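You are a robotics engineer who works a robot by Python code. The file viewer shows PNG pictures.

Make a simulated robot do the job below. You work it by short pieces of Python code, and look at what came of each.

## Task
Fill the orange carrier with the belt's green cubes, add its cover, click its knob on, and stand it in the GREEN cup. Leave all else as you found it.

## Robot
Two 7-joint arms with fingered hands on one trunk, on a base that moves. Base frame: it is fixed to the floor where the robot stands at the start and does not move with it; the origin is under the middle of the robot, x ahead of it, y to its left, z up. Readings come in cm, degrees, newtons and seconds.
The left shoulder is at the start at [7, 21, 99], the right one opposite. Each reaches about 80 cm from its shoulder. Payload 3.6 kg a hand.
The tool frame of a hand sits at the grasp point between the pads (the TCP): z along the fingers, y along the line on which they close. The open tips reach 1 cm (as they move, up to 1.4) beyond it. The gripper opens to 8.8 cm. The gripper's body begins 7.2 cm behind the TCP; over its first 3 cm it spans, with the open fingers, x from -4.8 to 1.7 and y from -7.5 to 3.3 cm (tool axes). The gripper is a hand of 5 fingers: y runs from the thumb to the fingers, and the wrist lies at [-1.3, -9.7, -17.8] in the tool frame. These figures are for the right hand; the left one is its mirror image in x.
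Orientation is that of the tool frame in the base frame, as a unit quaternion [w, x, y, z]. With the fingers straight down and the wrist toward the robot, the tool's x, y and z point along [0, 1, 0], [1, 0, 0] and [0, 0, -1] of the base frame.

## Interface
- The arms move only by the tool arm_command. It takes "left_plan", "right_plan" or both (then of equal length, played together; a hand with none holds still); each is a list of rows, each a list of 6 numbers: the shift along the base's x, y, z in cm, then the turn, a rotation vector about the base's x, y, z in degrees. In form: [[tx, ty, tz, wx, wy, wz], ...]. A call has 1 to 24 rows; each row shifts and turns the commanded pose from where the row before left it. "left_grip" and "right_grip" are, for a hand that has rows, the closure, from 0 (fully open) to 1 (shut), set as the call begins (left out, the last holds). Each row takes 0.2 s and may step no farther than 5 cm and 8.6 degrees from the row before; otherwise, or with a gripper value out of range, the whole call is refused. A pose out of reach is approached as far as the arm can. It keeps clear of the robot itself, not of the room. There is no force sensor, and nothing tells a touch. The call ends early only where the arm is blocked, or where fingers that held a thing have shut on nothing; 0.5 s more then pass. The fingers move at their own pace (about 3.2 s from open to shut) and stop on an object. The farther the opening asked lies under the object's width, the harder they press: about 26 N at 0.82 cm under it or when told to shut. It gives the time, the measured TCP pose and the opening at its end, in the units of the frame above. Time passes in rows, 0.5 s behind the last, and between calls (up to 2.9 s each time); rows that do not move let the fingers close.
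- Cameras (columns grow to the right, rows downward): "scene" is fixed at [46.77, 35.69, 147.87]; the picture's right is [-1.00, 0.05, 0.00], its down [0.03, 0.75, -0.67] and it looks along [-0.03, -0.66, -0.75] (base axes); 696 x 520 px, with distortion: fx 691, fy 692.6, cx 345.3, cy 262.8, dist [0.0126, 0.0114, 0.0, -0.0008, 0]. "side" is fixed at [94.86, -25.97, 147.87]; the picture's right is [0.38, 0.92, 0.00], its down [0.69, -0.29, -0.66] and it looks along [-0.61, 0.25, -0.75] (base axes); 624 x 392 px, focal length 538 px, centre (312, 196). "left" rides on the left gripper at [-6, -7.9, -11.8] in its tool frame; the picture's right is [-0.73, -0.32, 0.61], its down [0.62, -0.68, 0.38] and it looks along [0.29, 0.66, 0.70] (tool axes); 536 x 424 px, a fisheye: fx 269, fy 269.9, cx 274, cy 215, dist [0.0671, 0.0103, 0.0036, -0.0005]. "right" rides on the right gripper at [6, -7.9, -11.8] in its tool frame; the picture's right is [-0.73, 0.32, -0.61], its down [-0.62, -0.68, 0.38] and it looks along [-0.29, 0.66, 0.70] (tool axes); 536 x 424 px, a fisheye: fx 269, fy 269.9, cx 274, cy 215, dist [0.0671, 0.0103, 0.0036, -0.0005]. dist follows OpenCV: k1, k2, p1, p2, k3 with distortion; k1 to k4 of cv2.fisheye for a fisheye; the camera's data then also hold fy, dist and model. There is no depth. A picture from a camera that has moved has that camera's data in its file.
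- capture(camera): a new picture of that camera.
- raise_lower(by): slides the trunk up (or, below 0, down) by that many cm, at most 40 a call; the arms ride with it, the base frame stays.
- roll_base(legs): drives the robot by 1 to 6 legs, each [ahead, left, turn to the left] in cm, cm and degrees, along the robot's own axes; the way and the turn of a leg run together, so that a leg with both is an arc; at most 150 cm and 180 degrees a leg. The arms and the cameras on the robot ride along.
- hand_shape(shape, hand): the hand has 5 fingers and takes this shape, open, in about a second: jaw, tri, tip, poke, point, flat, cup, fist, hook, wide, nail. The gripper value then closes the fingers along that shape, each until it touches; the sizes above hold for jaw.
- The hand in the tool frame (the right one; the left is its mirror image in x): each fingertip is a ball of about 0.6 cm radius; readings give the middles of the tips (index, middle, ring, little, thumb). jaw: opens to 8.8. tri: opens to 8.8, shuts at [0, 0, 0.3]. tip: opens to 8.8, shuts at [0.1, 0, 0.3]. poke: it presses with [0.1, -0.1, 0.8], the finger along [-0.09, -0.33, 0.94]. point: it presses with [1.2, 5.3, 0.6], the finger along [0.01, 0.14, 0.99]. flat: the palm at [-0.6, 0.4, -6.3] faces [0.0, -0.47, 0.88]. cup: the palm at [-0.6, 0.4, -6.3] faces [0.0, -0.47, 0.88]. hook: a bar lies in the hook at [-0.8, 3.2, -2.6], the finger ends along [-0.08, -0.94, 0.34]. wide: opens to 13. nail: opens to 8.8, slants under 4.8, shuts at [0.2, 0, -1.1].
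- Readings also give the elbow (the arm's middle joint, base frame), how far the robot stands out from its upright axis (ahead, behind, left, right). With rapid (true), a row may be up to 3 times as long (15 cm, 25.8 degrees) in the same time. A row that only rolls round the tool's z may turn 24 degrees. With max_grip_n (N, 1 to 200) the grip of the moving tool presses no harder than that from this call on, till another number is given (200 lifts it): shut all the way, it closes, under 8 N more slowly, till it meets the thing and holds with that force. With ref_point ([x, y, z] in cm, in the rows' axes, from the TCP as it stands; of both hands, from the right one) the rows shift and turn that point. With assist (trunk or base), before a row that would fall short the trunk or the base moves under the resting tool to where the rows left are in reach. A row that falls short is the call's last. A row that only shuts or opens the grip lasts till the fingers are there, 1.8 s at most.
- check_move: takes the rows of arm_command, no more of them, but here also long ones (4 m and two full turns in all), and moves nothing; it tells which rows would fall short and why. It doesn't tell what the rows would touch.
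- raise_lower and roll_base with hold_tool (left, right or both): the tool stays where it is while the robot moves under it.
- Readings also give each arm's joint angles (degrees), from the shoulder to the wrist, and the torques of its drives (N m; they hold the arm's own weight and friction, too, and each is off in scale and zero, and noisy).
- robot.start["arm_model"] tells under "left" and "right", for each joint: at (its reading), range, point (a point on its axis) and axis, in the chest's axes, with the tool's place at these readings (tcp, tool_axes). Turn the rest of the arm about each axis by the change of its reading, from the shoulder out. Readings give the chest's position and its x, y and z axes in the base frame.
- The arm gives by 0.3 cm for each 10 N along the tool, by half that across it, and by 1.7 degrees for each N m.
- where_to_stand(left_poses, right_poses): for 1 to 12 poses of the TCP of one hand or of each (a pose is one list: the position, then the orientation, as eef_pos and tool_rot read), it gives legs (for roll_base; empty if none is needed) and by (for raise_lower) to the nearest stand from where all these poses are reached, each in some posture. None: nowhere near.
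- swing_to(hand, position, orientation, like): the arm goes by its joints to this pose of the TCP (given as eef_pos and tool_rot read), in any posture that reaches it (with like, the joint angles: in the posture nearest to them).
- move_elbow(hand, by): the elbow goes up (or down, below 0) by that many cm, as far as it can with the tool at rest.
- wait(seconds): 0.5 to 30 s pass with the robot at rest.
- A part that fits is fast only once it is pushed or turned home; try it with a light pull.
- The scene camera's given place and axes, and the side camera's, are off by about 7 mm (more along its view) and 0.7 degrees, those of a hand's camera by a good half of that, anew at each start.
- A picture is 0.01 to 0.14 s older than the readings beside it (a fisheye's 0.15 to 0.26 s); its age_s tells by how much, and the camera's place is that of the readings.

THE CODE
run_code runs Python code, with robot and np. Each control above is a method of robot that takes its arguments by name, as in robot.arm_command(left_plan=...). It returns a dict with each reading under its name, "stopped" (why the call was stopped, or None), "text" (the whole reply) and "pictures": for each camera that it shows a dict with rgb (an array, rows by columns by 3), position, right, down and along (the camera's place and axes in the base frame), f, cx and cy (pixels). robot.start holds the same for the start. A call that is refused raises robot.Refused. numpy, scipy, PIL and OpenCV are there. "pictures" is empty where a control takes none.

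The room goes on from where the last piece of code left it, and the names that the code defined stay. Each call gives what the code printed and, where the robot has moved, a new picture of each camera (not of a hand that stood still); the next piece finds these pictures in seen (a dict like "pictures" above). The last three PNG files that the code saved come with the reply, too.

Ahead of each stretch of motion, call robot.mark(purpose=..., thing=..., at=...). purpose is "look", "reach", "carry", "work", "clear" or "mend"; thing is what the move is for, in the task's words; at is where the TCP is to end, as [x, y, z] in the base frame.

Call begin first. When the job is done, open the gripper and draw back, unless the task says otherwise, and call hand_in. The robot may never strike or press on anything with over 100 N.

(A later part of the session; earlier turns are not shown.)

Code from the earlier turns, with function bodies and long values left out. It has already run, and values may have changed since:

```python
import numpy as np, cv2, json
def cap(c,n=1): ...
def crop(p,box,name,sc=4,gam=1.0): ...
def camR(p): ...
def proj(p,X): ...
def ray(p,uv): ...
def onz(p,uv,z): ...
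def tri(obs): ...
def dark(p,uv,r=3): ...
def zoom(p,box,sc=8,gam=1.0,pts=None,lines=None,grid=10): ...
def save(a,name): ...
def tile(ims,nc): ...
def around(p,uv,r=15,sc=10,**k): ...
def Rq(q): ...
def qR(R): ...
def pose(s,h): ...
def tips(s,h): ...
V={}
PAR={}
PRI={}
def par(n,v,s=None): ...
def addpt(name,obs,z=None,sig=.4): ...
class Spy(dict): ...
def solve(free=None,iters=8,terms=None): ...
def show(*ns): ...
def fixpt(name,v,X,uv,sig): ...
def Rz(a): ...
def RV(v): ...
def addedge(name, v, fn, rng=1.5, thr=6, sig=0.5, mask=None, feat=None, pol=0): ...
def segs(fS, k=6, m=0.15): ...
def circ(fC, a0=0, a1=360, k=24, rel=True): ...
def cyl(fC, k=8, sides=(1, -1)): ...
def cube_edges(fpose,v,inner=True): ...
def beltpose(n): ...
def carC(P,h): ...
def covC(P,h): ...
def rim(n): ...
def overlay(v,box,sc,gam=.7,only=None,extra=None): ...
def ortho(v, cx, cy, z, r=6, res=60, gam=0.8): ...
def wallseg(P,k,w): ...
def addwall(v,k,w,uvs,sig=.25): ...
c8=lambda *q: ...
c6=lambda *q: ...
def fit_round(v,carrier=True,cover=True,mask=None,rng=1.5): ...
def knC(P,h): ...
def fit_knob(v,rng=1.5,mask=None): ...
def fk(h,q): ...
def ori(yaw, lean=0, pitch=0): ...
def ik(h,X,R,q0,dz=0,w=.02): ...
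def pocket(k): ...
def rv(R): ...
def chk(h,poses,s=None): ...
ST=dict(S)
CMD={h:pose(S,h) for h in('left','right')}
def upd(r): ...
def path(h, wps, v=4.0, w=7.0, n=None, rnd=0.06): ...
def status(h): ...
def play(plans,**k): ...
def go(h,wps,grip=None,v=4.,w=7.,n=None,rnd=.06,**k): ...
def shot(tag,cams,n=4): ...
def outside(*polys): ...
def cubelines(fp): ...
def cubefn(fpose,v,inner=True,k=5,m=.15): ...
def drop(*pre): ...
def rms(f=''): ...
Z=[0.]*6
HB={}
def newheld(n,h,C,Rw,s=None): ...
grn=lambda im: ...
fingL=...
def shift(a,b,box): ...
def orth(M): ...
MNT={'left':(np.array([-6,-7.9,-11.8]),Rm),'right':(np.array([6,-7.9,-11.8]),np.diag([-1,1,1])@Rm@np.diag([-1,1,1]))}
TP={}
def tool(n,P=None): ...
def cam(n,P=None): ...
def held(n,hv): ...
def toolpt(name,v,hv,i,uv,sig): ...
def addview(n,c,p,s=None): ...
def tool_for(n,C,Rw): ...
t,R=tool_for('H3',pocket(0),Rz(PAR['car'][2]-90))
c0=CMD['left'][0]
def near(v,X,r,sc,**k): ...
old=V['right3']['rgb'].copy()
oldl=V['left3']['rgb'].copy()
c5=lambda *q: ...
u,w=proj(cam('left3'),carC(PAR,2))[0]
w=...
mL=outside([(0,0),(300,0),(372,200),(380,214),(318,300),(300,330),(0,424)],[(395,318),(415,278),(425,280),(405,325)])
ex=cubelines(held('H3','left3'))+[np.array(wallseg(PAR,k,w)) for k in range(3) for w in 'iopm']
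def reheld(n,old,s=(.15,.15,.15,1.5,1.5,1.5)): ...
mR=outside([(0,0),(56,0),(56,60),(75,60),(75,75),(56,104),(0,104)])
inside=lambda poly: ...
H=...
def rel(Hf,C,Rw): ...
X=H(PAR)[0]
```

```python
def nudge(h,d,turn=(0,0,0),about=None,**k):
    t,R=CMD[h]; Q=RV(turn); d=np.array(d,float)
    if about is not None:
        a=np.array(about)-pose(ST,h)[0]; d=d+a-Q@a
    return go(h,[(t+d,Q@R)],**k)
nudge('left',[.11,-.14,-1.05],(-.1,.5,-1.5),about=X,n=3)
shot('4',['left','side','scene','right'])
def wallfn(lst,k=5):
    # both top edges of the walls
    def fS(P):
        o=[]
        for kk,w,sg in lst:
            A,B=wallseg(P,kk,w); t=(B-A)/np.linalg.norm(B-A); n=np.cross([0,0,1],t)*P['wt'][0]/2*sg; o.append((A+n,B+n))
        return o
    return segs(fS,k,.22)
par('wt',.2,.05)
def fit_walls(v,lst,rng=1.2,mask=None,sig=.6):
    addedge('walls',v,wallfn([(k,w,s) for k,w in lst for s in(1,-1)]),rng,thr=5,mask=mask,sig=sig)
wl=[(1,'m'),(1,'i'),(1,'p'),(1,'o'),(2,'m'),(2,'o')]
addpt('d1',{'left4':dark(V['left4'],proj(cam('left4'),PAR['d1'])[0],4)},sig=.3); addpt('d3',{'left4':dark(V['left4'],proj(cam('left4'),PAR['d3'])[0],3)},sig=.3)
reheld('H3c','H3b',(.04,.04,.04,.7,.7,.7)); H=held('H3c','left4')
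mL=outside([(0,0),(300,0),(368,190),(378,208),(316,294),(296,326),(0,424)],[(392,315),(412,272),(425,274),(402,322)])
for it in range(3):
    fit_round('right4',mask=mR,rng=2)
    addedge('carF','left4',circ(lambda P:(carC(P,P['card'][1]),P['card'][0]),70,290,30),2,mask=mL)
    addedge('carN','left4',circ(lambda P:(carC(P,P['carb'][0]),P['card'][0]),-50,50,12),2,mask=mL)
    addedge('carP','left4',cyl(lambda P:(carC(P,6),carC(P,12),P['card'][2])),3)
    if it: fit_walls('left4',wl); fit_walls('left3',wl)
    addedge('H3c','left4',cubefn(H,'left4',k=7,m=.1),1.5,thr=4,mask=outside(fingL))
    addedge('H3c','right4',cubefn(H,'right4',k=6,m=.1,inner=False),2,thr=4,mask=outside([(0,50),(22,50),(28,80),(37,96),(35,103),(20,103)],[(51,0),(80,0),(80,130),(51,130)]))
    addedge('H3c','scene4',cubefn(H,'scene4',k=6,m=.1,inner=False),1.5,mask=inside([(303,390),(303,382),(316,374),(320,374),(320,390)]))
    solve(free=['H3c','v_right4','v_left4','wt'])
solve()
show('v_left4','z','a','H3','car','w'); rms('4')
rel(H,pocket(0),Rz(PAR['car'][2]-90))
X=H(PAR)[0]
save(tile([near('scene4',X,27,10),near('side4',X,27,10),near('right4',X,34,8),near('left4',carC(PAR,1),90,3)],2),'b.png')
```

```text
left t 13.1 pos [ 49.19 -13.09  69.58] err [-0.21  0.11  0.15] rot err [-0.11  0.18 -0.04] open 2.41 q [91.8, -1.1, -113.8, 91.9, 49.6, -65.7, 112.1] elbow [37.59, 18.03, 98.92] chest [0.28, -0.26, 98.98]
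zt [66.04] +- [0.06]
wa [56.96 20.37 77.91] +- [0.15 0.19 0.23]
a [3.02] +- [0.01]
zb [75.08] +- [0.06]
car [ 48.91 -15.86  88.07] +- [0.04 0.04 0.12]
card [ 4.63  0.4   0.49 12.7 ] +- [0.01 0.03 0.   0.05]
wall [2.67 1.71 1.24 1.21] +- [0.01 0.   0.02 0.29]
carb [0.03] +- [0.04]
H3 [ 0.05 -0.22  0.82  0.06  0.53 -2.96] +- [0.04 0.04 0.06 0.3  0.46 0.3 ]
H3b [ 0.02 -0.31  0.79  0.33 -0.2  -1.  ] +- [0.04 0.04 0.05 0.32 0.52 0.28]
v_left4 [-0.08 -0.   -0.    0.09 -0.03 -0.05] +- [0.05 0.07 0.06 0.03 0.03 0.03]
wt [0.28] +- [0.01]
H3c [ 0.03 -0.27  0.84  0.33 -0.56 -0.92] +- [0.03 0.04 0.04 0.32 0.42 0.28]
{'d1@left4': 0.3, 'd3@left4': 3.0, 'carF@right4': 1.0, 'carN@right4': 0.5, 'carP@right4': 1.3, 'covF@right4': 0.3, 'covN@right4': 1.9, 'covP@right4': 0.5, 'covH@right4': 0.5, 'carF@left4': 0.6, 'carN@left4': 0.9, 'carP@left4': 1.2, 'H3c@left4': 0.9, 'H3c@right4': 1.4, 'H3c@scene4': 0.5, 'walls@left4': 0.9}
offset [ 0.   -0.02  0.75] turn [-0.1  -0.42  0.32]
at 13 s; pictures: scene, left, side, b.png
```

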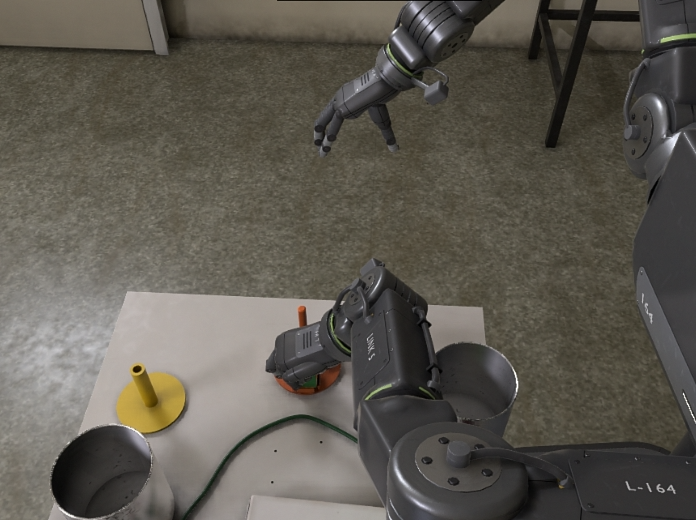

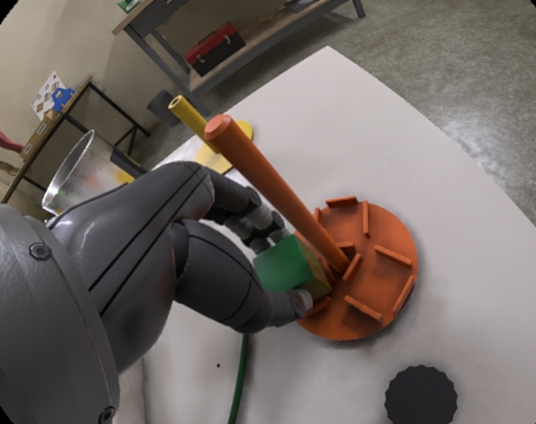

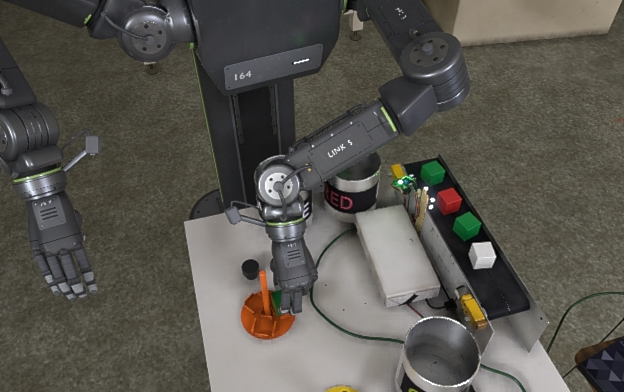

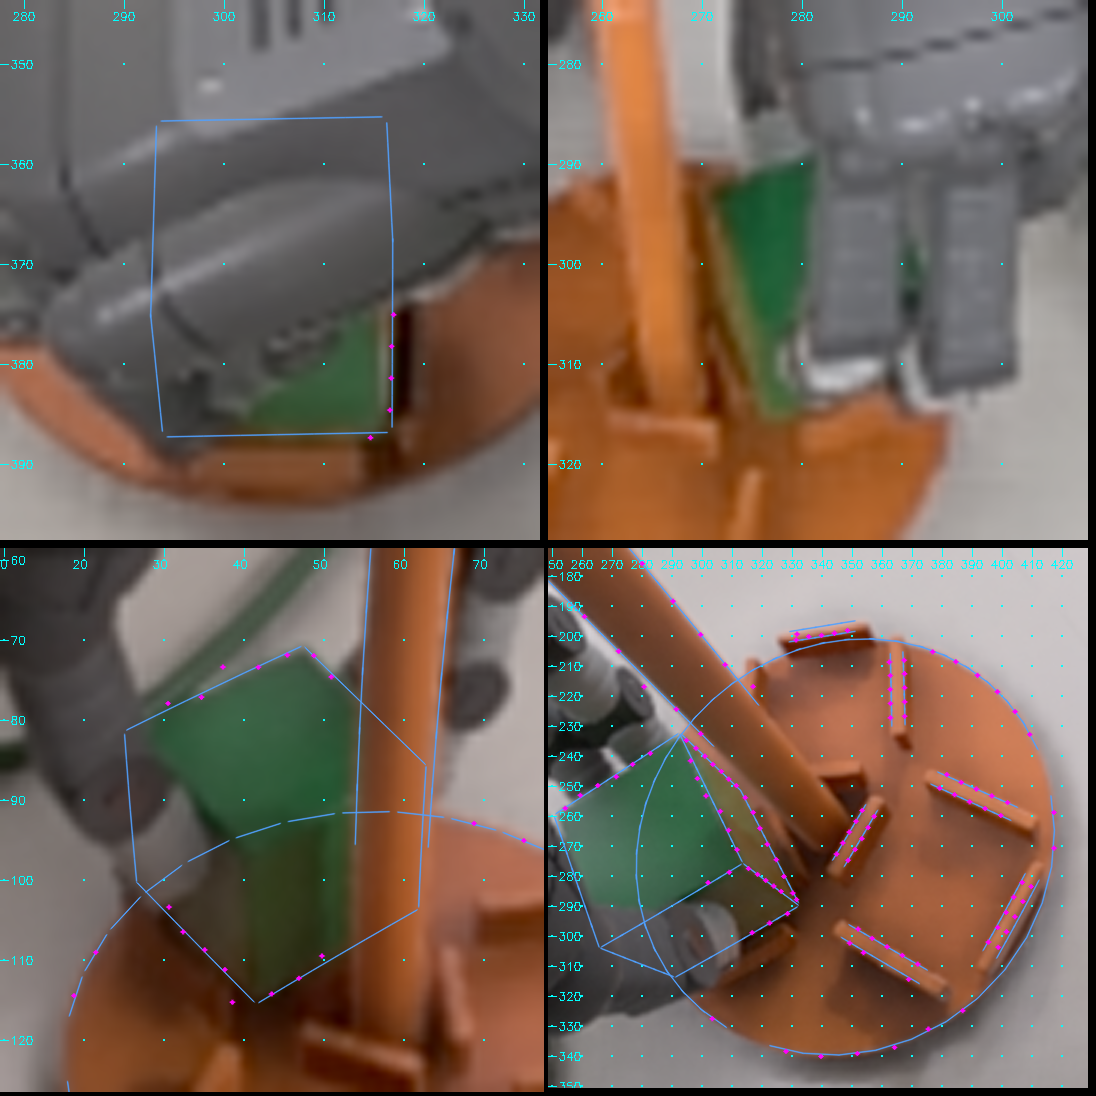

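```python
drop('d3@left4')
def carmoved(a,b):
    print('side post',shift(V['side'+a]['rgb'],V['side'+b]['rgb'],(255,266,271,286)),'side disc',shift(V['side'+a]['rgb'],V['side'+b]['rgb'],(236,312,268,342)),
          'scene post',shift(V['scene'+a]['rgb'],V['scene'+b]['rgb'],(293,301,311,316)))
carmoved('0','3'); carmoved('3','4')
print(shift(V['right3']['rgb'],V['right4']['rgb'],(56,20,76,45)),shift(V['right3']['rgb'],V['right4']['rgb'],(110,20,170,70)),shift(V['right3']['rgb'],V['right4']['rgb'],(50,130,100,160)))
```

```text
side post (array([-0.31, -0.51], dtype=float32), 0.97) side disc (array([ 0.02, -0.05], dtype=float32), 0.999) scene post (array([-0.06,  0.53], dtype=float32), 0.991)
side post (array([-0.48,  0.35], dtype=float32), 0.962) side disc (array([ 0.  , -0.03], dtype=float32), 1.0) scene post (array([0.04, 0.68], dtype=float32), 0.956)
(array([-0.24, -0.17], dtype=float32), 0.919) (array([-0.  , -0.03], dtype=float32), 0.999) (array([-0.01,  0.01], dtype=float32), 0.999)
at 13 s; pictures: none, as the robot has not moved
```

```python
nudge('left',[0,.02,-.72],n=3)
shot('5',['left','side','scene','right'],3)
carmoved('4','5'); print(shift(V['left4']['rgb'],V['left5']['rgb'],(250,228,310,285)))
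H=held('H3c','left5'); rel(H,pocket(0),Rz(PAR['car'][2]-90))
ex=cubelines(H)+[np.array(wallseg(PAR,k,w)) for k in range(3) for w in 'iopm']; X=H(PAR)[0]
save(tile([near('scene5',X,27,10),near('side5',X,27,10),near('right5',X,34,8,extra=ex),near('left5',carC(PAR,1),90,3,extra=ex)],2),'b.png')
```

```text
left t 14.1 pos [ 49.36 -13.11  68.78] err [-0.04  0.07  0.07] rot err [-0.02  0.11  0.05] open 2.41 q [90.9, -1.3, -114.2, 91.2, 48.7, -65.4, 112.3] elbow [37.6, 17.34, 98.04] chest [0.28, -0.26, 98.98]
side post (array([-0.44,  0.11], dtype=float32), 0.965) side disc (array([0.05, 0.05], dtype=float32), 0.998) scene post (array([-0.09,  0.07], dtype=float32), 0.994)
(array([-0.05,  0.03], dtype=float32), 0.986)
offset [ 0.08 -0.    0.  ] turn [ 0.08 -0.49  0.41]
at 14 s; pictures: scene, left, side, b.png
```

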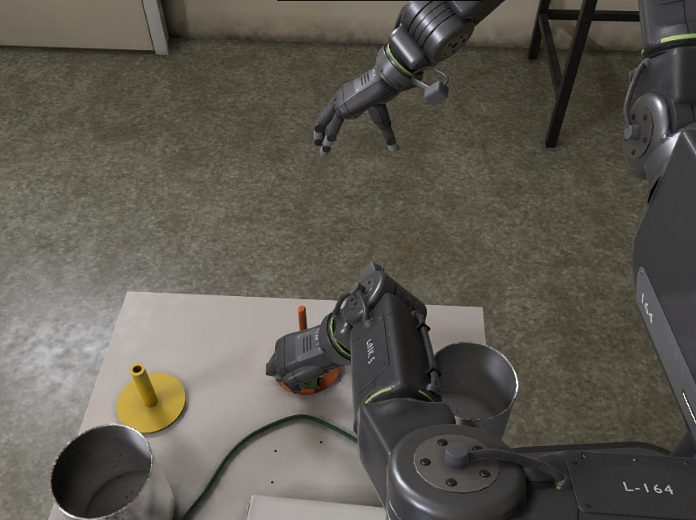

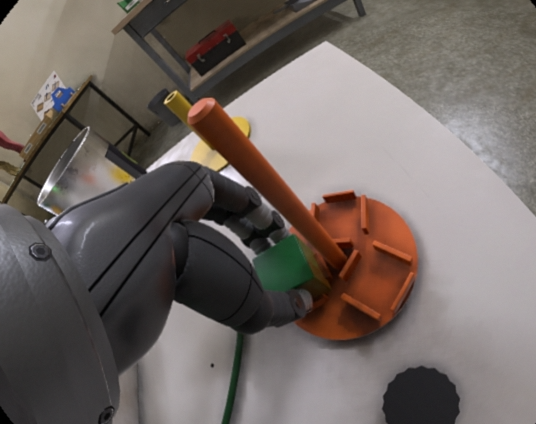

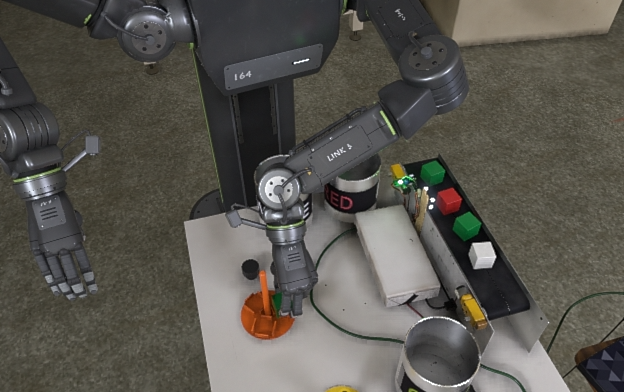

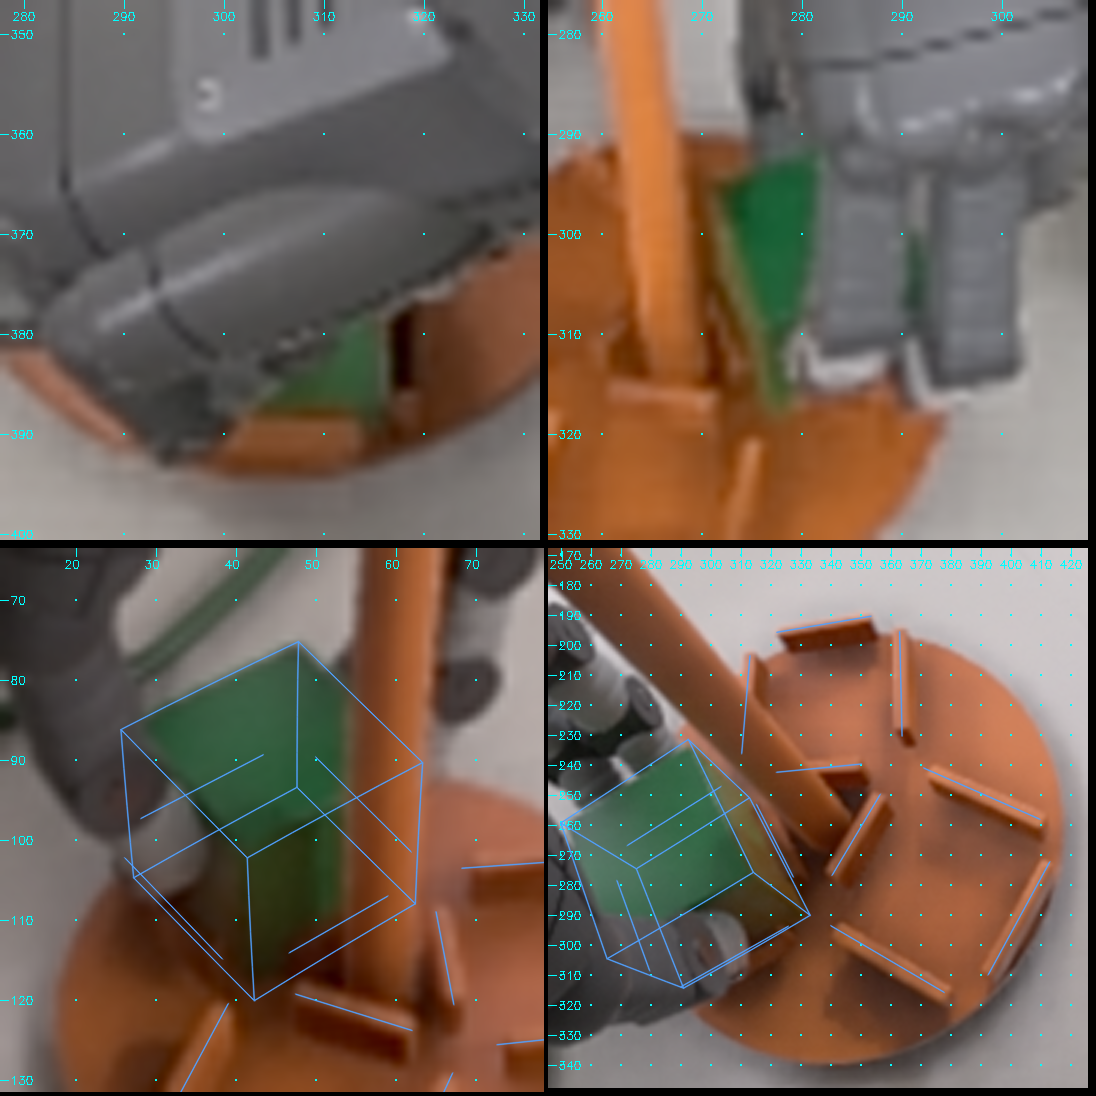

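```python
g2=beltpose('G2')(PAR)[0]; g1=beltpose('G1')(PAR)[0]; U=np.array([0,0,1.])
print(chk('right',[([48,-22,90],ori(3,-3)),(g2+7*U,ori(8,-8)),(g2+U,ori(8,-8)),(g2+8*U,ori(8,-8)),(pocket(1)+15*U,ori(-62,-8)),(pocket(1)+U,ori(-62,-8)),(pocket(1)+14*U,ori(-62,-8)),
  (g1+10*U,ori(2,-8)),(g1+U,ori(2,-8)),(g1+10*U,ori(2,-8)),(pocket(2)+15*U,ori(58,-8)),(pocket(2)+U,ori(58,-8))],ST))
c0=CMD['left'][0]; park=(np.array([38,45,90.]),ori(-25))
print(chk('left',[(c0+[0,1.5,9],CMD['left'][1]),([47,2,88],ori(-8,5)),park],ST))
robot.mark(purpose='clear',thing='green cube',at=[38,45,90])
play({'left':[Z]},left_grip=.5)
go('left',[(c0+[0,1.2,8],None),([47.5,1,88],ori(-8,5)),park],v=3.8,rnd=.035)
shot('6',['left','side','scene','right'],3)
save(near('left6',g1+[5,-2,0],70,7),'a.png')
X=carC(PAR,2)
save(tile([near('scene6',X,45,6),near('side6',X,38,7),near('right6',X,54,5)],2),'b.png')
```

```text
right hand would fall short: row 2, 3, 4, 5, 6, 7, 8, 9, 10, 11, 12 (row 2: the arm would meet the other arm; short by 30.5 cm and 5.0 degrees; another posture of the arm reaches the last pose; with assist the robot looks for a place from which the rows are in reach)
right fingertips at the last pose, as now bent (base frame): [[53.3, -12.8, 68.8], [54.5, -13.4, 68.5], [55.7, -14.2, 68.6], [56.9, -15.1, 70.0], [48.4, -21.4, 68.8]]
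every row is in reach
left fingertips at the last pose, as now bent (base frame): [[39.2, 43.6, 89.7], [39.9, 44.9, 89.7], [38.5, 47.2, 95.5], [38.9, 48.1, 95.9], [36.1, 45.8, 89.7]]
left t 15.8 pos [ 49.34 -13.13  68.77] err [-0.06  0.05  0.06] rot err [-0.02  0.11  0.05] open 4.43 q [90.9, -1.4, -114.2, 91.2, 48.7, -65.4, 112.3] elbow [37.6, 17.34, 98.04] chest [0.27, -0.26, 98.98]
left t 20.5 pos [37.84 45.14 90.12] err [-0.16  0.14  0.12] rot err [-0.23 -0.28  0.09] open 4.45 q [115.7, 105.1, -93.2, 112.9, 102.5, -76.5, -15.7] elbow [2.28, 51.55, 96.42] chest [0.08, -0.07, 99.05]
at 21 s; pictures: scene, left, side, a.png, b.png
```

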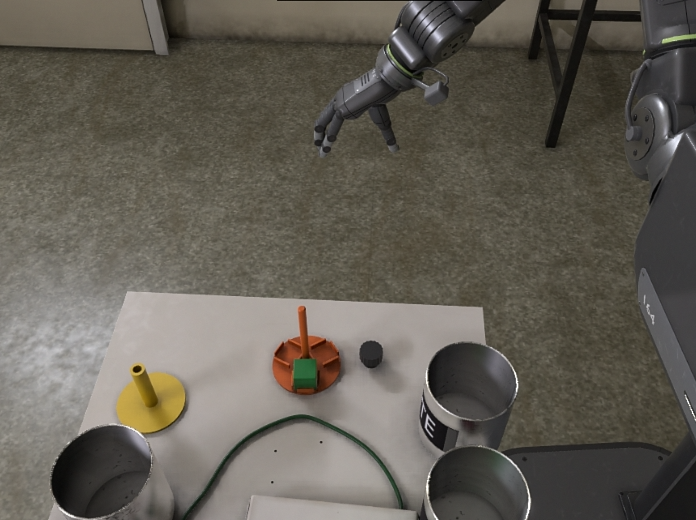

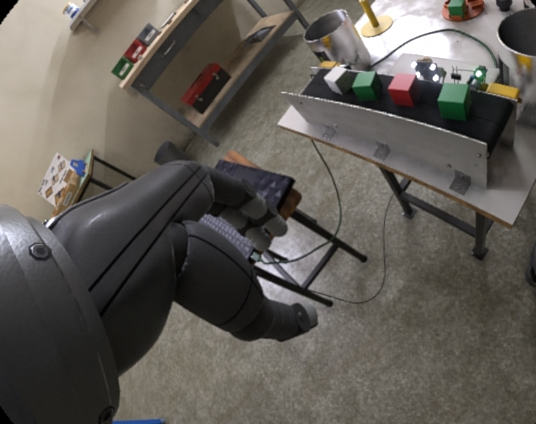

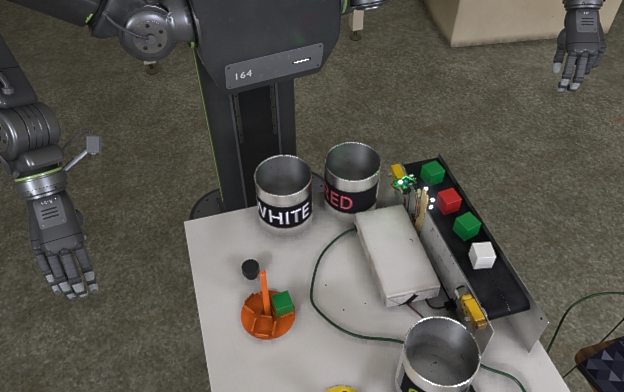

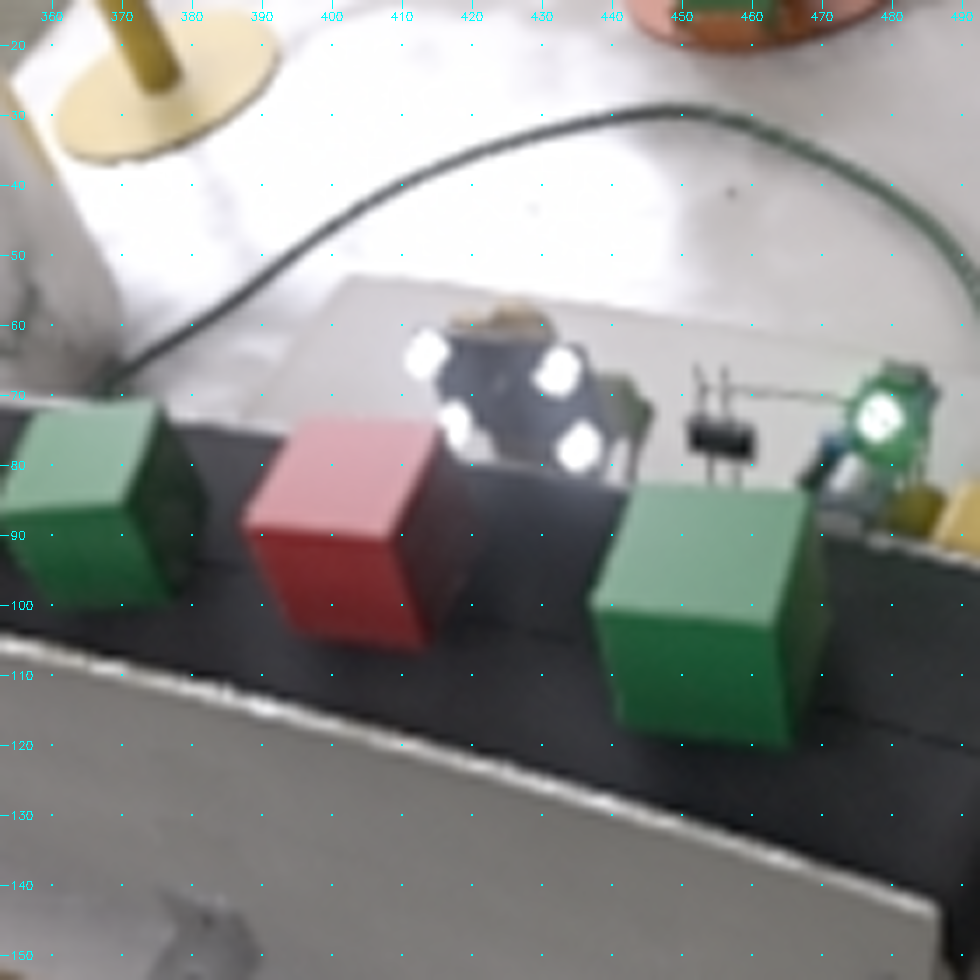

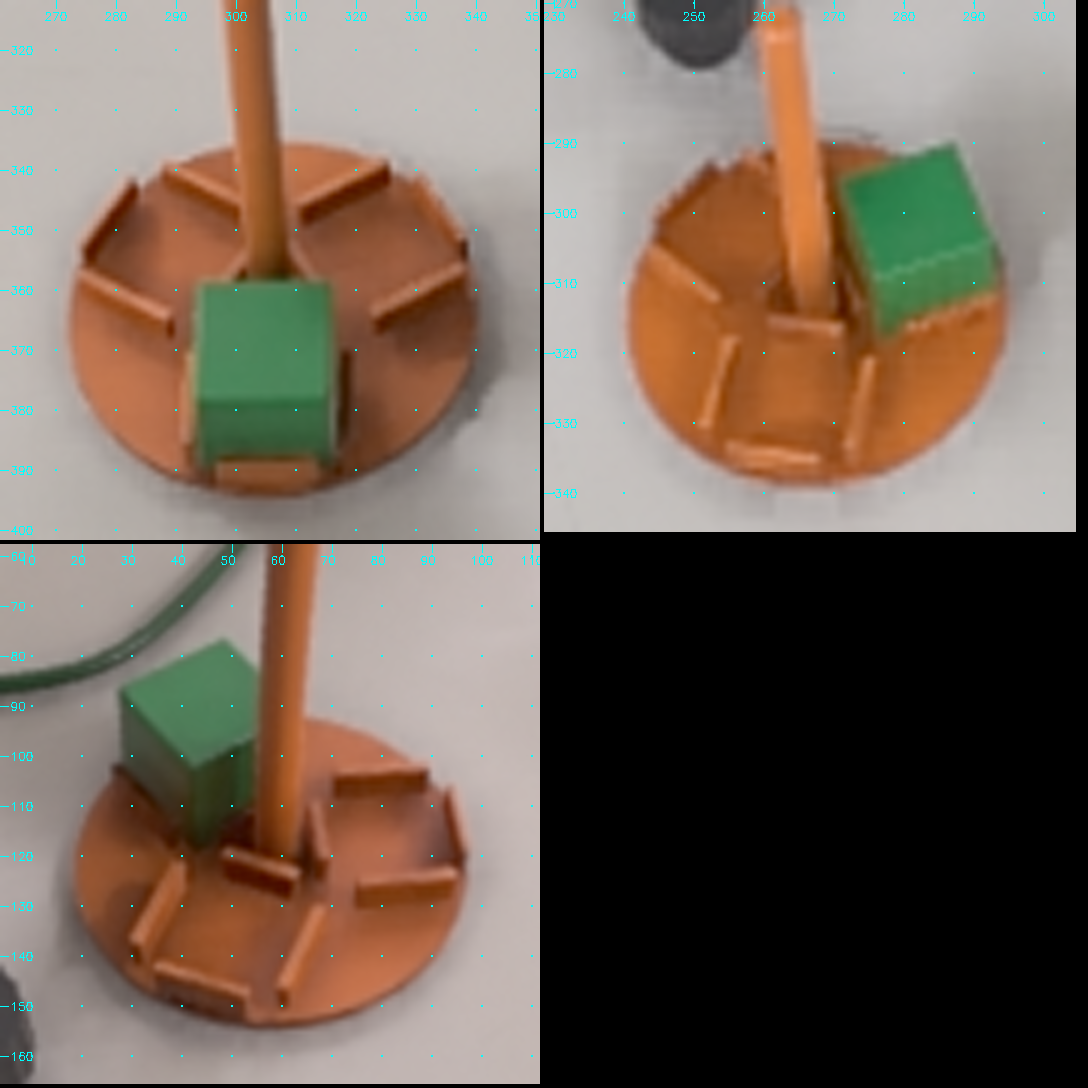

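```python
par('P0',[0,0,0,0,0,0],[.3,.3,.3,2,2,2])
def inpocket(n,k): return lambda P:(carC(P,P['card'][1]+P['a'][0]/2)+Rz(P['car'][2]+120*k)@([P['wall'][0],0,0]+P[n][:3]),Rz(P['car'][2]+120*k)@RV(P[n][3:]))
addpt('d1',{'left6':dark(V['left6'],(457,41),3)},sig=.3)
for it in range(3):
    for n in('G1','RD','G2'): addedge(n,'left6',cubefn(beltpose(n),'left6',k=4,m=.2),2.5 if it==0 else 1.2)
    fit_round('left6',carrier=False,rng=2); fit_round('right6',mask=mR,rng=2.5)
    addedge('P0','scene6',cubefn(inpocket('P0',0),'scene6'),1.5,mask=lambda e:e[1]<380)
    addedge('P0','side6',cubefn(inpocket('P0',0),'side6'),1.5,mask=lambda e:e[1]<311)
    addedge('P0','right6',cubefn(inpocket('P0',0),'right6'),2,mask=lambda e:e[0]<53 and e[1]<102)
    solve(free=['G1','RD','G2','v_left6','v_right6','P0'])
solve(); show('cam','v_','z','a','G','RD','P0','car'); rms('6')
for n,a,b in [('led green',(400,181.7),(478.5,73.5)),('led top near',(425.5,188.3),(432.3,66.5)),('led top far',(432.3,199.5),(413.5,64.3)),('ir',(411,175),(473.5,81))]:
    print(n,tri([(cam('side0'),np.array(a)),(cam('left6'),np.array(b))]))
g2=beltpose('G2')(PAR)[0]; g1=beltpose('G1')(PAR)[0]
print(chk('right',[([48,-22,90],ori(3,-3)),(g2+7*U,ori(8,-8)),(g2+U,ori(8,-8)),(g2+8*U,ori(8,-8)),(pocket(1)+15*U,ori(-62,-8)),(pocket(1)+U,ori(-62,-8)),(pocket(1)+14*U,ori(-62,-8)),
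  (g1+10*U,ori(2,-8)),(g1+U,ori(2,-8)),(g1+10*U,ori(2,-8)),(pocket(2)+15*U,ori(58,-8)),(pocket(2)+U,ori(58,-8))],ST))
```

```text
cam_scene [-0.81  0.18  0.53  0.7   0.84  0.98] +- [0.11 0.09 0.06 0.15 0.18 0.1 ]
cam_side [ 0.29 -0.22  0.31 -0.13 -0.01 -0.15] +- [0.1  0.1  0.06 0.16 0.17 0.09]
cam_left [ 0.35  0.19  0.31 -0.22 -0.    0.08] +- [0.06 0.06 0.05 0.04 0.04 0.05]
cam_right [-0.32 -0.4  -0.38  0.1  -0.28  0.73] +- [0.1  0.07 0.09 0.07 0.08 0.08]
v_left0 [-0.05 -0.01  0.04 -0.03 -0.03  0.06] +- [0.05 0.06 0.05 0.04 0.04 0.04]
v_right0 [ 0.07 -0.02 -0.02  0.01  0.02  0.07] +- [0.06 0.05 0.05 0.03 0.03 0.04]
zt [66.04] +- [0.06]
a [3.01] +- [0.01]
zb [75.09] +- [0.05]
G1 [38.89 20.58  3.03] +- [0.05 0.05 0.63]
RD [45.93 19.59 -0.49] +- [0.05 0.05 0.73]
G2 [51.98 19.43  7.79] +- [0.05 0.04 0.62]
G3 [ 63.83  17.5  -15.79] +- [0.05 0.04 0.38]
car [ 48.91 -15.84  87.93] +- [0.04 0.04 0.11]
card [ 4.63  0.41  0.49 12.7 ] +- [0.01 0.03 0.   0.05]
carb [0.03] +- [0.03]
v_left1 [ 0.01 -0.02 -0.01  0.06 -0.02 -0.02] +- [0.05 0.06 0.04 0.03 0.03 0.03]
v_left2 [ 0.06  0.   -0.04  0.04  0.01 -0.05] +- [0.05 0.06 0.04 0.03 0.03 0.03]
v_left3 [ 0.07 -0.01  0.02 -0.06  0.1   0.06] +- [0.05 0.06 0.05 0.03 0.03 0.03]
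v_right3 [-0.04 -0.01 -0.01  0.03 -0.01 -0.02] +- [0.06 0.06 0.05 0.03 0.03 0.04]
v_left4 [-0.07 -0.01 -0.01  0.07 -0.02 -0.04] +- [0.05 0.07 0.06 0.03 0.03 0.03]
v_right4 [-0.03  0.01 -0.04  0.02 -0.01 -0.02] +- [0.06 0.06 0.05 0.03 0.03 0.04]
v_left5 [0. 0. 0. 0. 0. 0.] +- None
v_right5 [0. 0. 0. 0. 0. 0.] +- None
v_left6 [-0.01  0.02 -0.02 -0.06 -0.06 -0.01] +- [0.05 0.06 0.05 0.04 0.04 0.04]
v_right6 [-0.01  0.05  0.08 -0.05  0.   -0.03] +- [0.06 0.06 0.05 0.03 0.03 0.04]
P0 [-0.03 -0.07 -0.02  0.02 -0.71  0.6 ] +- [0.02 0.02 0.04 0.68 0.79 0.76]
{'d1@left6': 1.0, 'G1@left6': 0.4, 'RD@left6': 0.4, 'G2@left6': 0.7, 'covF@left6': 0.7, 'covN@left6': 1.5, 'covP@left6': 1.1, 'carF@right6': 1.1, 'carN@right6': 0.9, 'carP@right6': 1.9, 'covF@right6': 0.3, 'covN@right6': 1.9, 'covP@right6': 0.9, 'covH@right6': 0.4, 'P0@scene6': 0.7, 'P0@side6': 1.4, 'P0@right6': 0.4}
led green (array([37.7 , 14.62, 75.62]), [array([-0.2, -0.1]), array([-0.3,  0.2])])
led top near (array([42.77, 16.63, 78.04]), [array([-0.2, -0.1]), array([-0.2,  0.1])])
led top far (array([45.51, 16.35, 78.03]), [array([-0.3, -0.1]), array([-0.3,  0.2])])
ir (array([37.66, 16.87, 76.44]), [array([-0., -0.]), array([-0.1,  0. ])])
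every row is in reach
right fingertips at the last pose, as now bent (base frame): [[53.2, -12.9, 68.8], [54.4, -13.5, 68.5], [55.6, -14.3, 68.7], [56.8, -15.2, 70.1], [48.4, -21.5, 68.9]]
at 21 s; pictures: scene, side
```

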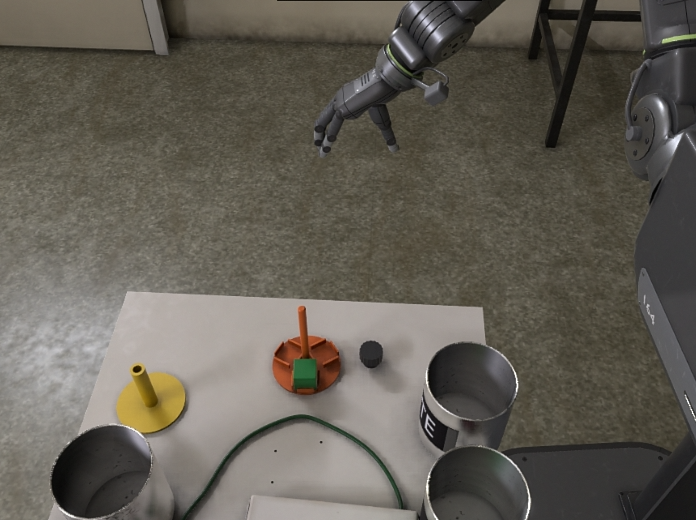

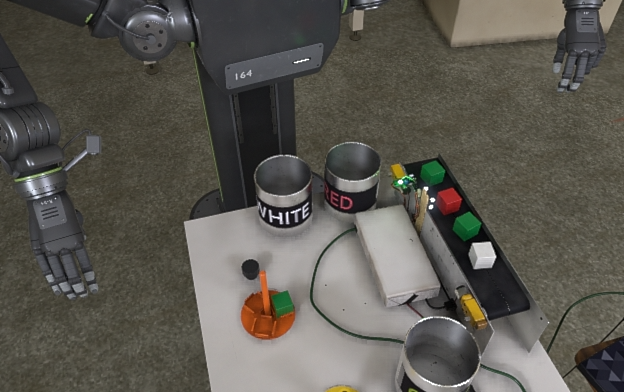

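```python
CMD['right']=pose(ST,'right')
R=ori(PAR['G2'][2]-.5,-8); gp=g2+Rz(PAR['G2'][2])@[.2,-.1,.8]
robot.mark(purpose='reach',thing='green cube',at=[float(x) for x in gp])
upd(robot.hand_shape(shape='tri',hand='right'))
r=go('right',[([46,-12,88],ori(3,-4)),(gp+[-.3,-2,8.5],R),(gp+[0,0,4],R)],grip=.53,v=4,rnd=.04)
shot('7',['left','side','right'],3)
ex=sum([cubelines(beltpose(n)) for n in('G1','RD','G2','WH')],[])
save(overlay('right7',(60,150,330,424),4,extra=ex),'a.png')
save(tile([near('left7',g2+2*U,60,5),near('side7',g2+2*U,50,6)],2),'b.png')
```

```text
right t 28.5 pos [52.2  19.18 81.43] err [ 0.01 -0.17  0.04] rot err [-0.27 -0.12  0.02] open 4.05 q [97.3, -7.2, -98.2, 78.0, 62.2, -69.9, 88.4] elbow [36.91, -14.49, 102.7] chest [0.24, 0.21, 98.99]
at 28 s; pictures: scene, right, side, a.png, b.png
```

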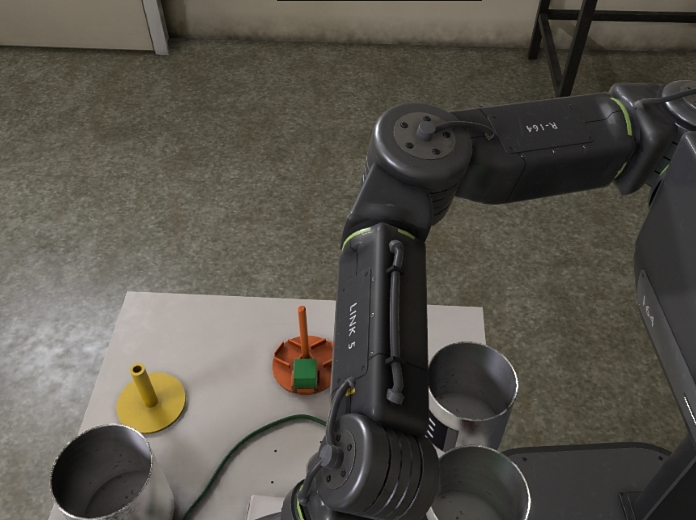

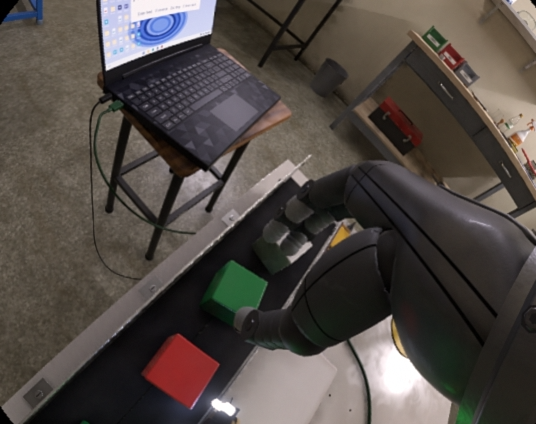

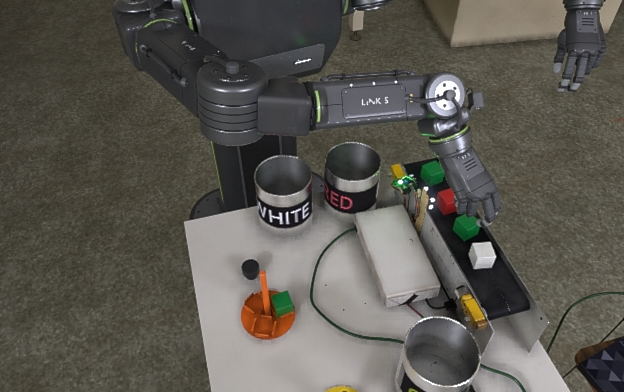

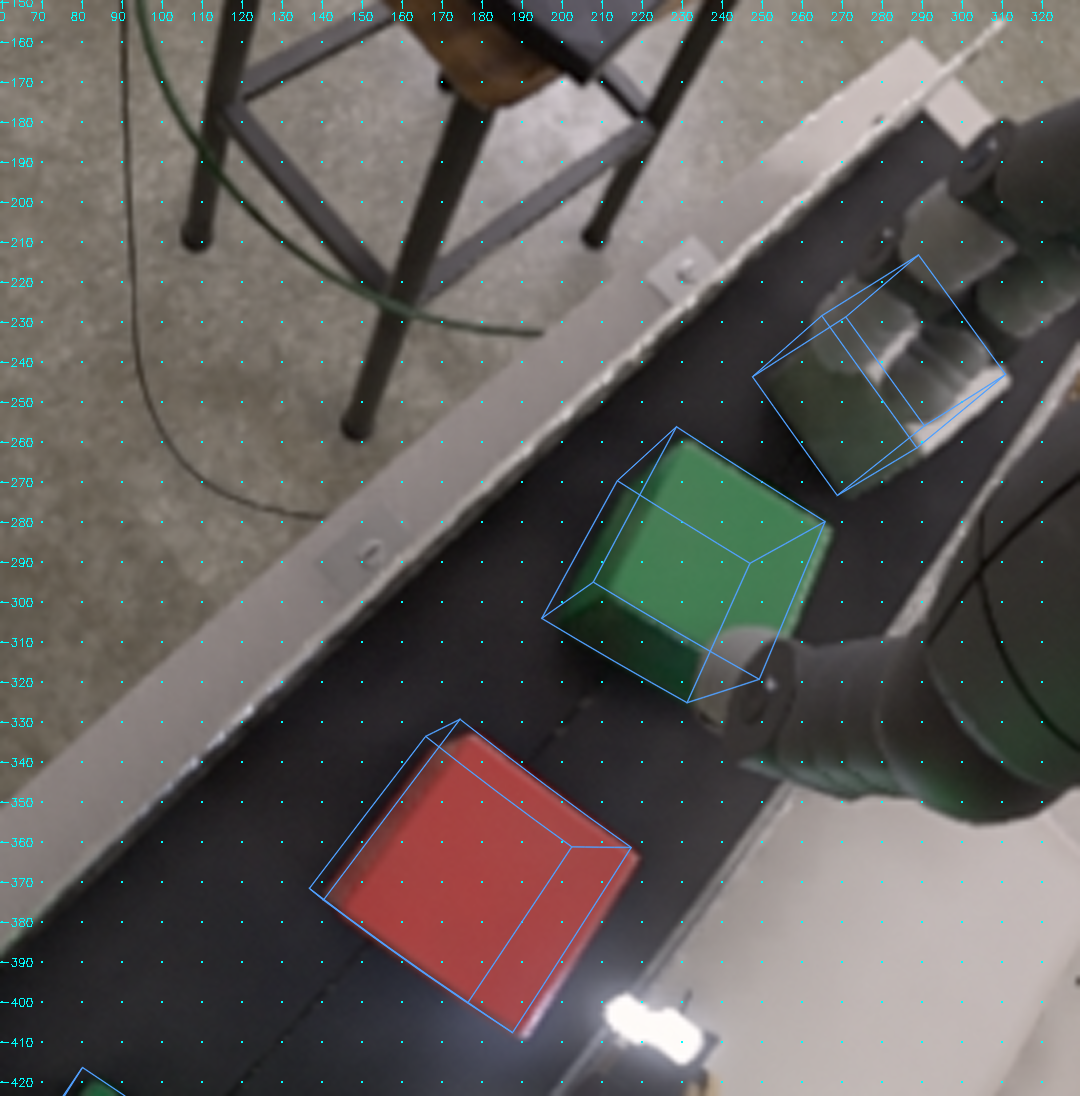

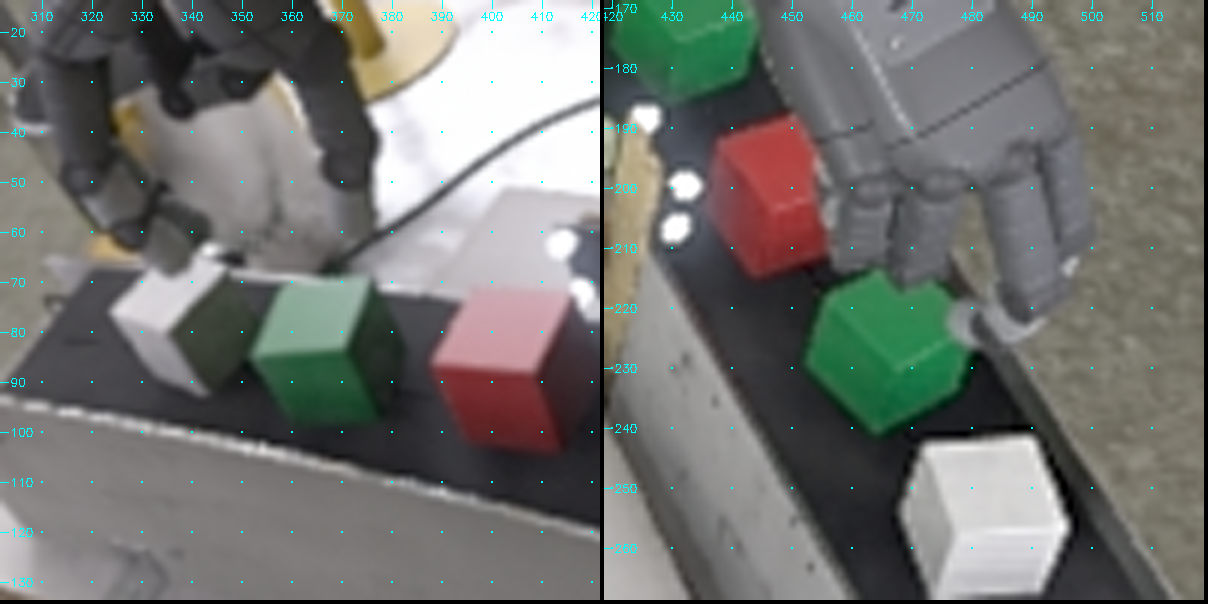

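```python
thR=[(230,312),(238,303),(260,303),(300,300),(300,350),(240,345),(229,328)]
for it in range(3):
    addedge('G2','right7',cubefn(beltpose('G2'),'right7',inner=False),4.5 if it==0 else 1.5,mask=outside(thR),thr=5)
    addedge('RD','right7',cubefn(beltpose('RD'),'right7',inner=False),4.5 if it==0 else 1.5,thr=5)
    for n in('G1','RD','G2'): addedge(n,'left7',cubefn(beltpose(n),'left7',k=4,m=.2),3 if it==0 else 1.2)
    if it: addedge('G1','right7',cubefn(beltpose('G1'),'right7',inner=False,k=12,m=.05),2,thr=5)
    solve(iters=3)
show('cam','v_right7','z','a','G','RD'); rms('7')
def intool(v,uv,hv,x):
    t,R=tool(hv); c=cam(v); o=R.T@(c['position']-t); d=ray(c,uv)@R; return o+d*((x-o[0])/d[:,:1])
print(ST['right_fingertips'])
print('index',intool('left7',[(343,60),(337,67),(326,63),(323.5,59),(314,50)],'right7',.7))
print('thumb',intool('left7',[(368.5,59),(373,64),(377,58),(377.5,44)],'right7',0))
print('ring',intool('left7',[(337,37),(352,34)],'right7',-2.3))
t,R=tool('right7')
for n in('WH','RD','G2'):
    C,Q=beltpose(n)(PAR); print(n,np.array([R.T@(C+Q@[sx*1.5,sy*1.5,1.5]-t+4*U) for sx in(-1,1) for sy in(-1,1)]).round(2).tolist())
save(overlay('right7',(60,240,280,424),5),'a.png')
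```

```text
cam_scene [-0.8   0.19  0.54  0.66  0.87  1.1 ] +- [0.11 0.09 0.06 0.15 0.18 0.09]
cam_side [ 0.27 -0.21  0.33 -0.12 -0.02 -0.03] +- [0.1  0.1  0.05 0.16 0.16 0.08]
cam_left [ 0.38  0.2   0.3  -0.22 -0.    0.11] +- [0.06 0.05 0.05 0.04 0.04 0.05]
cam_right [-0.34 -0.37 -0.34  0.01 -0.35  0.77] +- [0.08 0.06 0.07 0.06 0.06 0.06]
zt [66.06] +- [0.06]
a [3.] +- [0.01]
zb [75.08] +- [0.05]
G1 [38.94 20.56  3.13] +- [0.04 0.04 0.46]
RD [45.96 19.55 -0.57] +- [0.04 0.04 0.34]
G2 [52.   19.38  8.12] +- [0.04 0.04 0.42]
G3 [ 63.83  17.47 -15.81] +- [0.04 0.04 0.38]
v_right7 [ 0.01 -0.    0.    0.01  0.07 -0.  ] +- [0.07 0.07 0.06 0.04 0.04 0.04]
{'G2@right7': 0.4, 'RD@right7': 0.5, 'G1@left7': 0.5, 'RD@left7': 0.4, 'G2@left7': 0.4, 'G1@right7': 0.2}
[[0.75, 2.59, 0.26], [-0.73, 2.71, 0.35], [-2.06, -0.49, -4.61], [-2.97, -0.65, -5.2], [-0.01, -2.74, 0.2]]
index [[ 0.7   1.09 -0.31]
 [ 0.7   2.57  0.65]
 [ 0.7   4.01 -0.26]
 [ 0.7   4.05 -0.97]
 [ 0.7   4.76 -2.65]]
thumb [[ 0.   -2.21  0.47]
 [ 0.   -2.56  1.3 ]
 [ 0.   -3.45  0.47]
 [ 0.   -4.26 -1.48]]
ring [[-2.3   2.47 -2.41]
 [-2.3   0.02 -2.38]]
WH [[-2.31, 3.67, -0.97], [0.39, 4.93, -0.6], [-3.56, 6.39, -1.13], [-0.87, 7.65, -0.77]]
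RD [[-0.1, -7.85, -0.68], [2.85, -7.43, -0.28], [-0.5, -4.87, -0.74], [2.44, -4.46, -0.34]]
G2 [[-1.26, -1.67, -0.83], [1.71, -1.71, -0.43], [-1.22, 1.33, -0.82], [1.75, 1.29, -0.42]]
at 28 s; pictures: a.png
```

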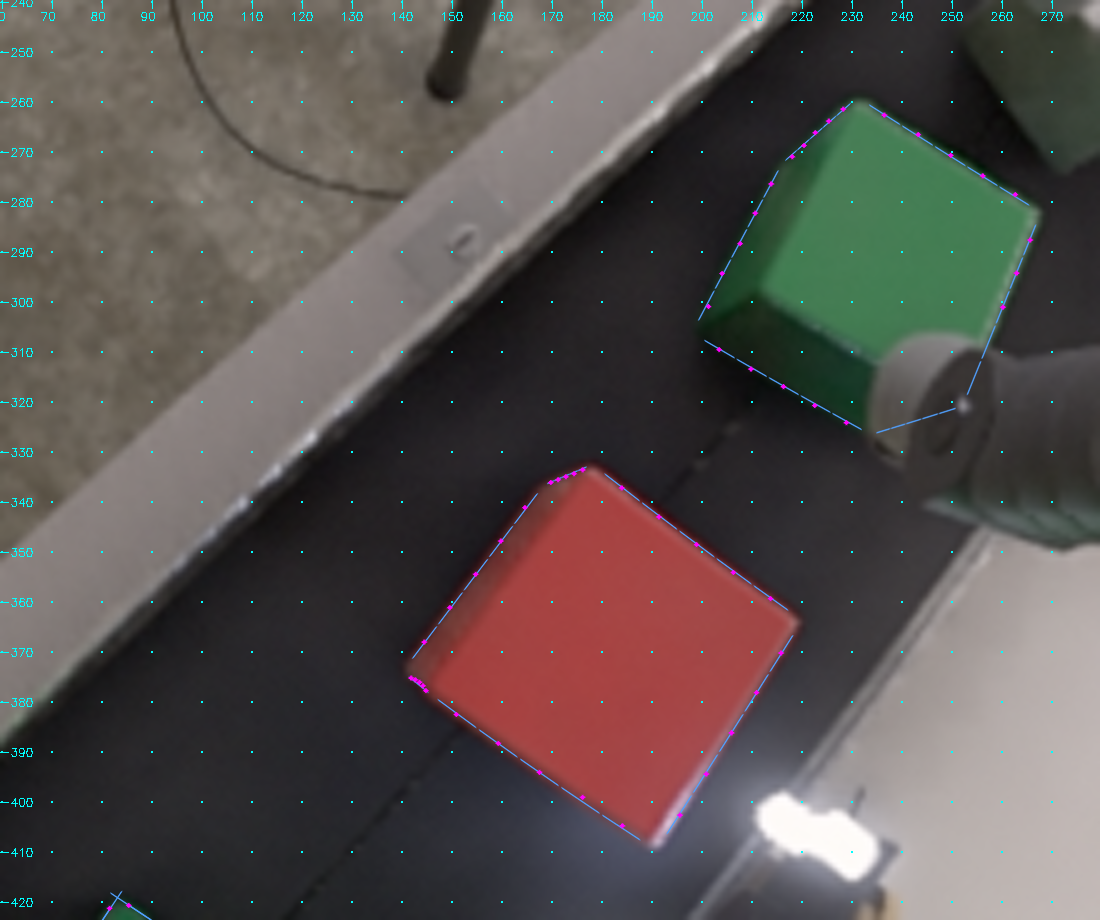

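```python
d=Rz(8)@[-.25,.27,-4.05]
robot.mark(purpose='reach',thing='green cube',at=[float(x) for x in CMD['right'][0]+d])
nudge('right',d,v=1.4)
play({'right':[Z]},right_grip=1.,max_grip_n=10); print(ST['right_fingertips'])
shot('8',['left','side','right'],3)
newheld('H2','right',beltpose('G2')(PAR)[0]+Rz(8)@[-.35,0,0],Rz(8))
H=held('H2','right8')
ex=cubelines(H)+sum([cubelines(beltpose(n)) for n in('RD','WH')],[])
save(overlay('right8',(130,190,330,410),5,extra=ex),'a.png')
save(tile([near('left8',g2+2*U,60,5,extra=ex),near('side8',g2+2*U,50,6,extra=ex)],2),'b.png')
```

```text
right t 29.8 pos [51.62 19.65 77.46] err [-0.28  0.06  0.12] rot err [-0.44 -0.14  0.09] open 4.05 q [90.5, -7.8, -98.1, 77.7, 55.2, -70.2, 89.7] elbow [37.13, -14.04, 99.0] chest [0.2, 0.24, 98.96]
right t 31.4 pos [51.6  19.65 77.46] err [-0.3   0.06  0.12] rot err [-0.36 -0.06  0.18] open 2.6 q [90.5, -7.7, -98.1, 77.7, 55.2, -70.2, 89.7] elbow [37.13, -14.04, 99.0] chest [0.19, 0.23, 98.96]
[[0.62, 1.81, 0.28], [-0.7, 1.86, 0.3], [-2.18, -0.66, -5.03], [-2.97, -0.67, -5.63], [0.03, -1.94, 0.2]]
at 31 s; pictures: scene, right, side, a.png, b.png
```

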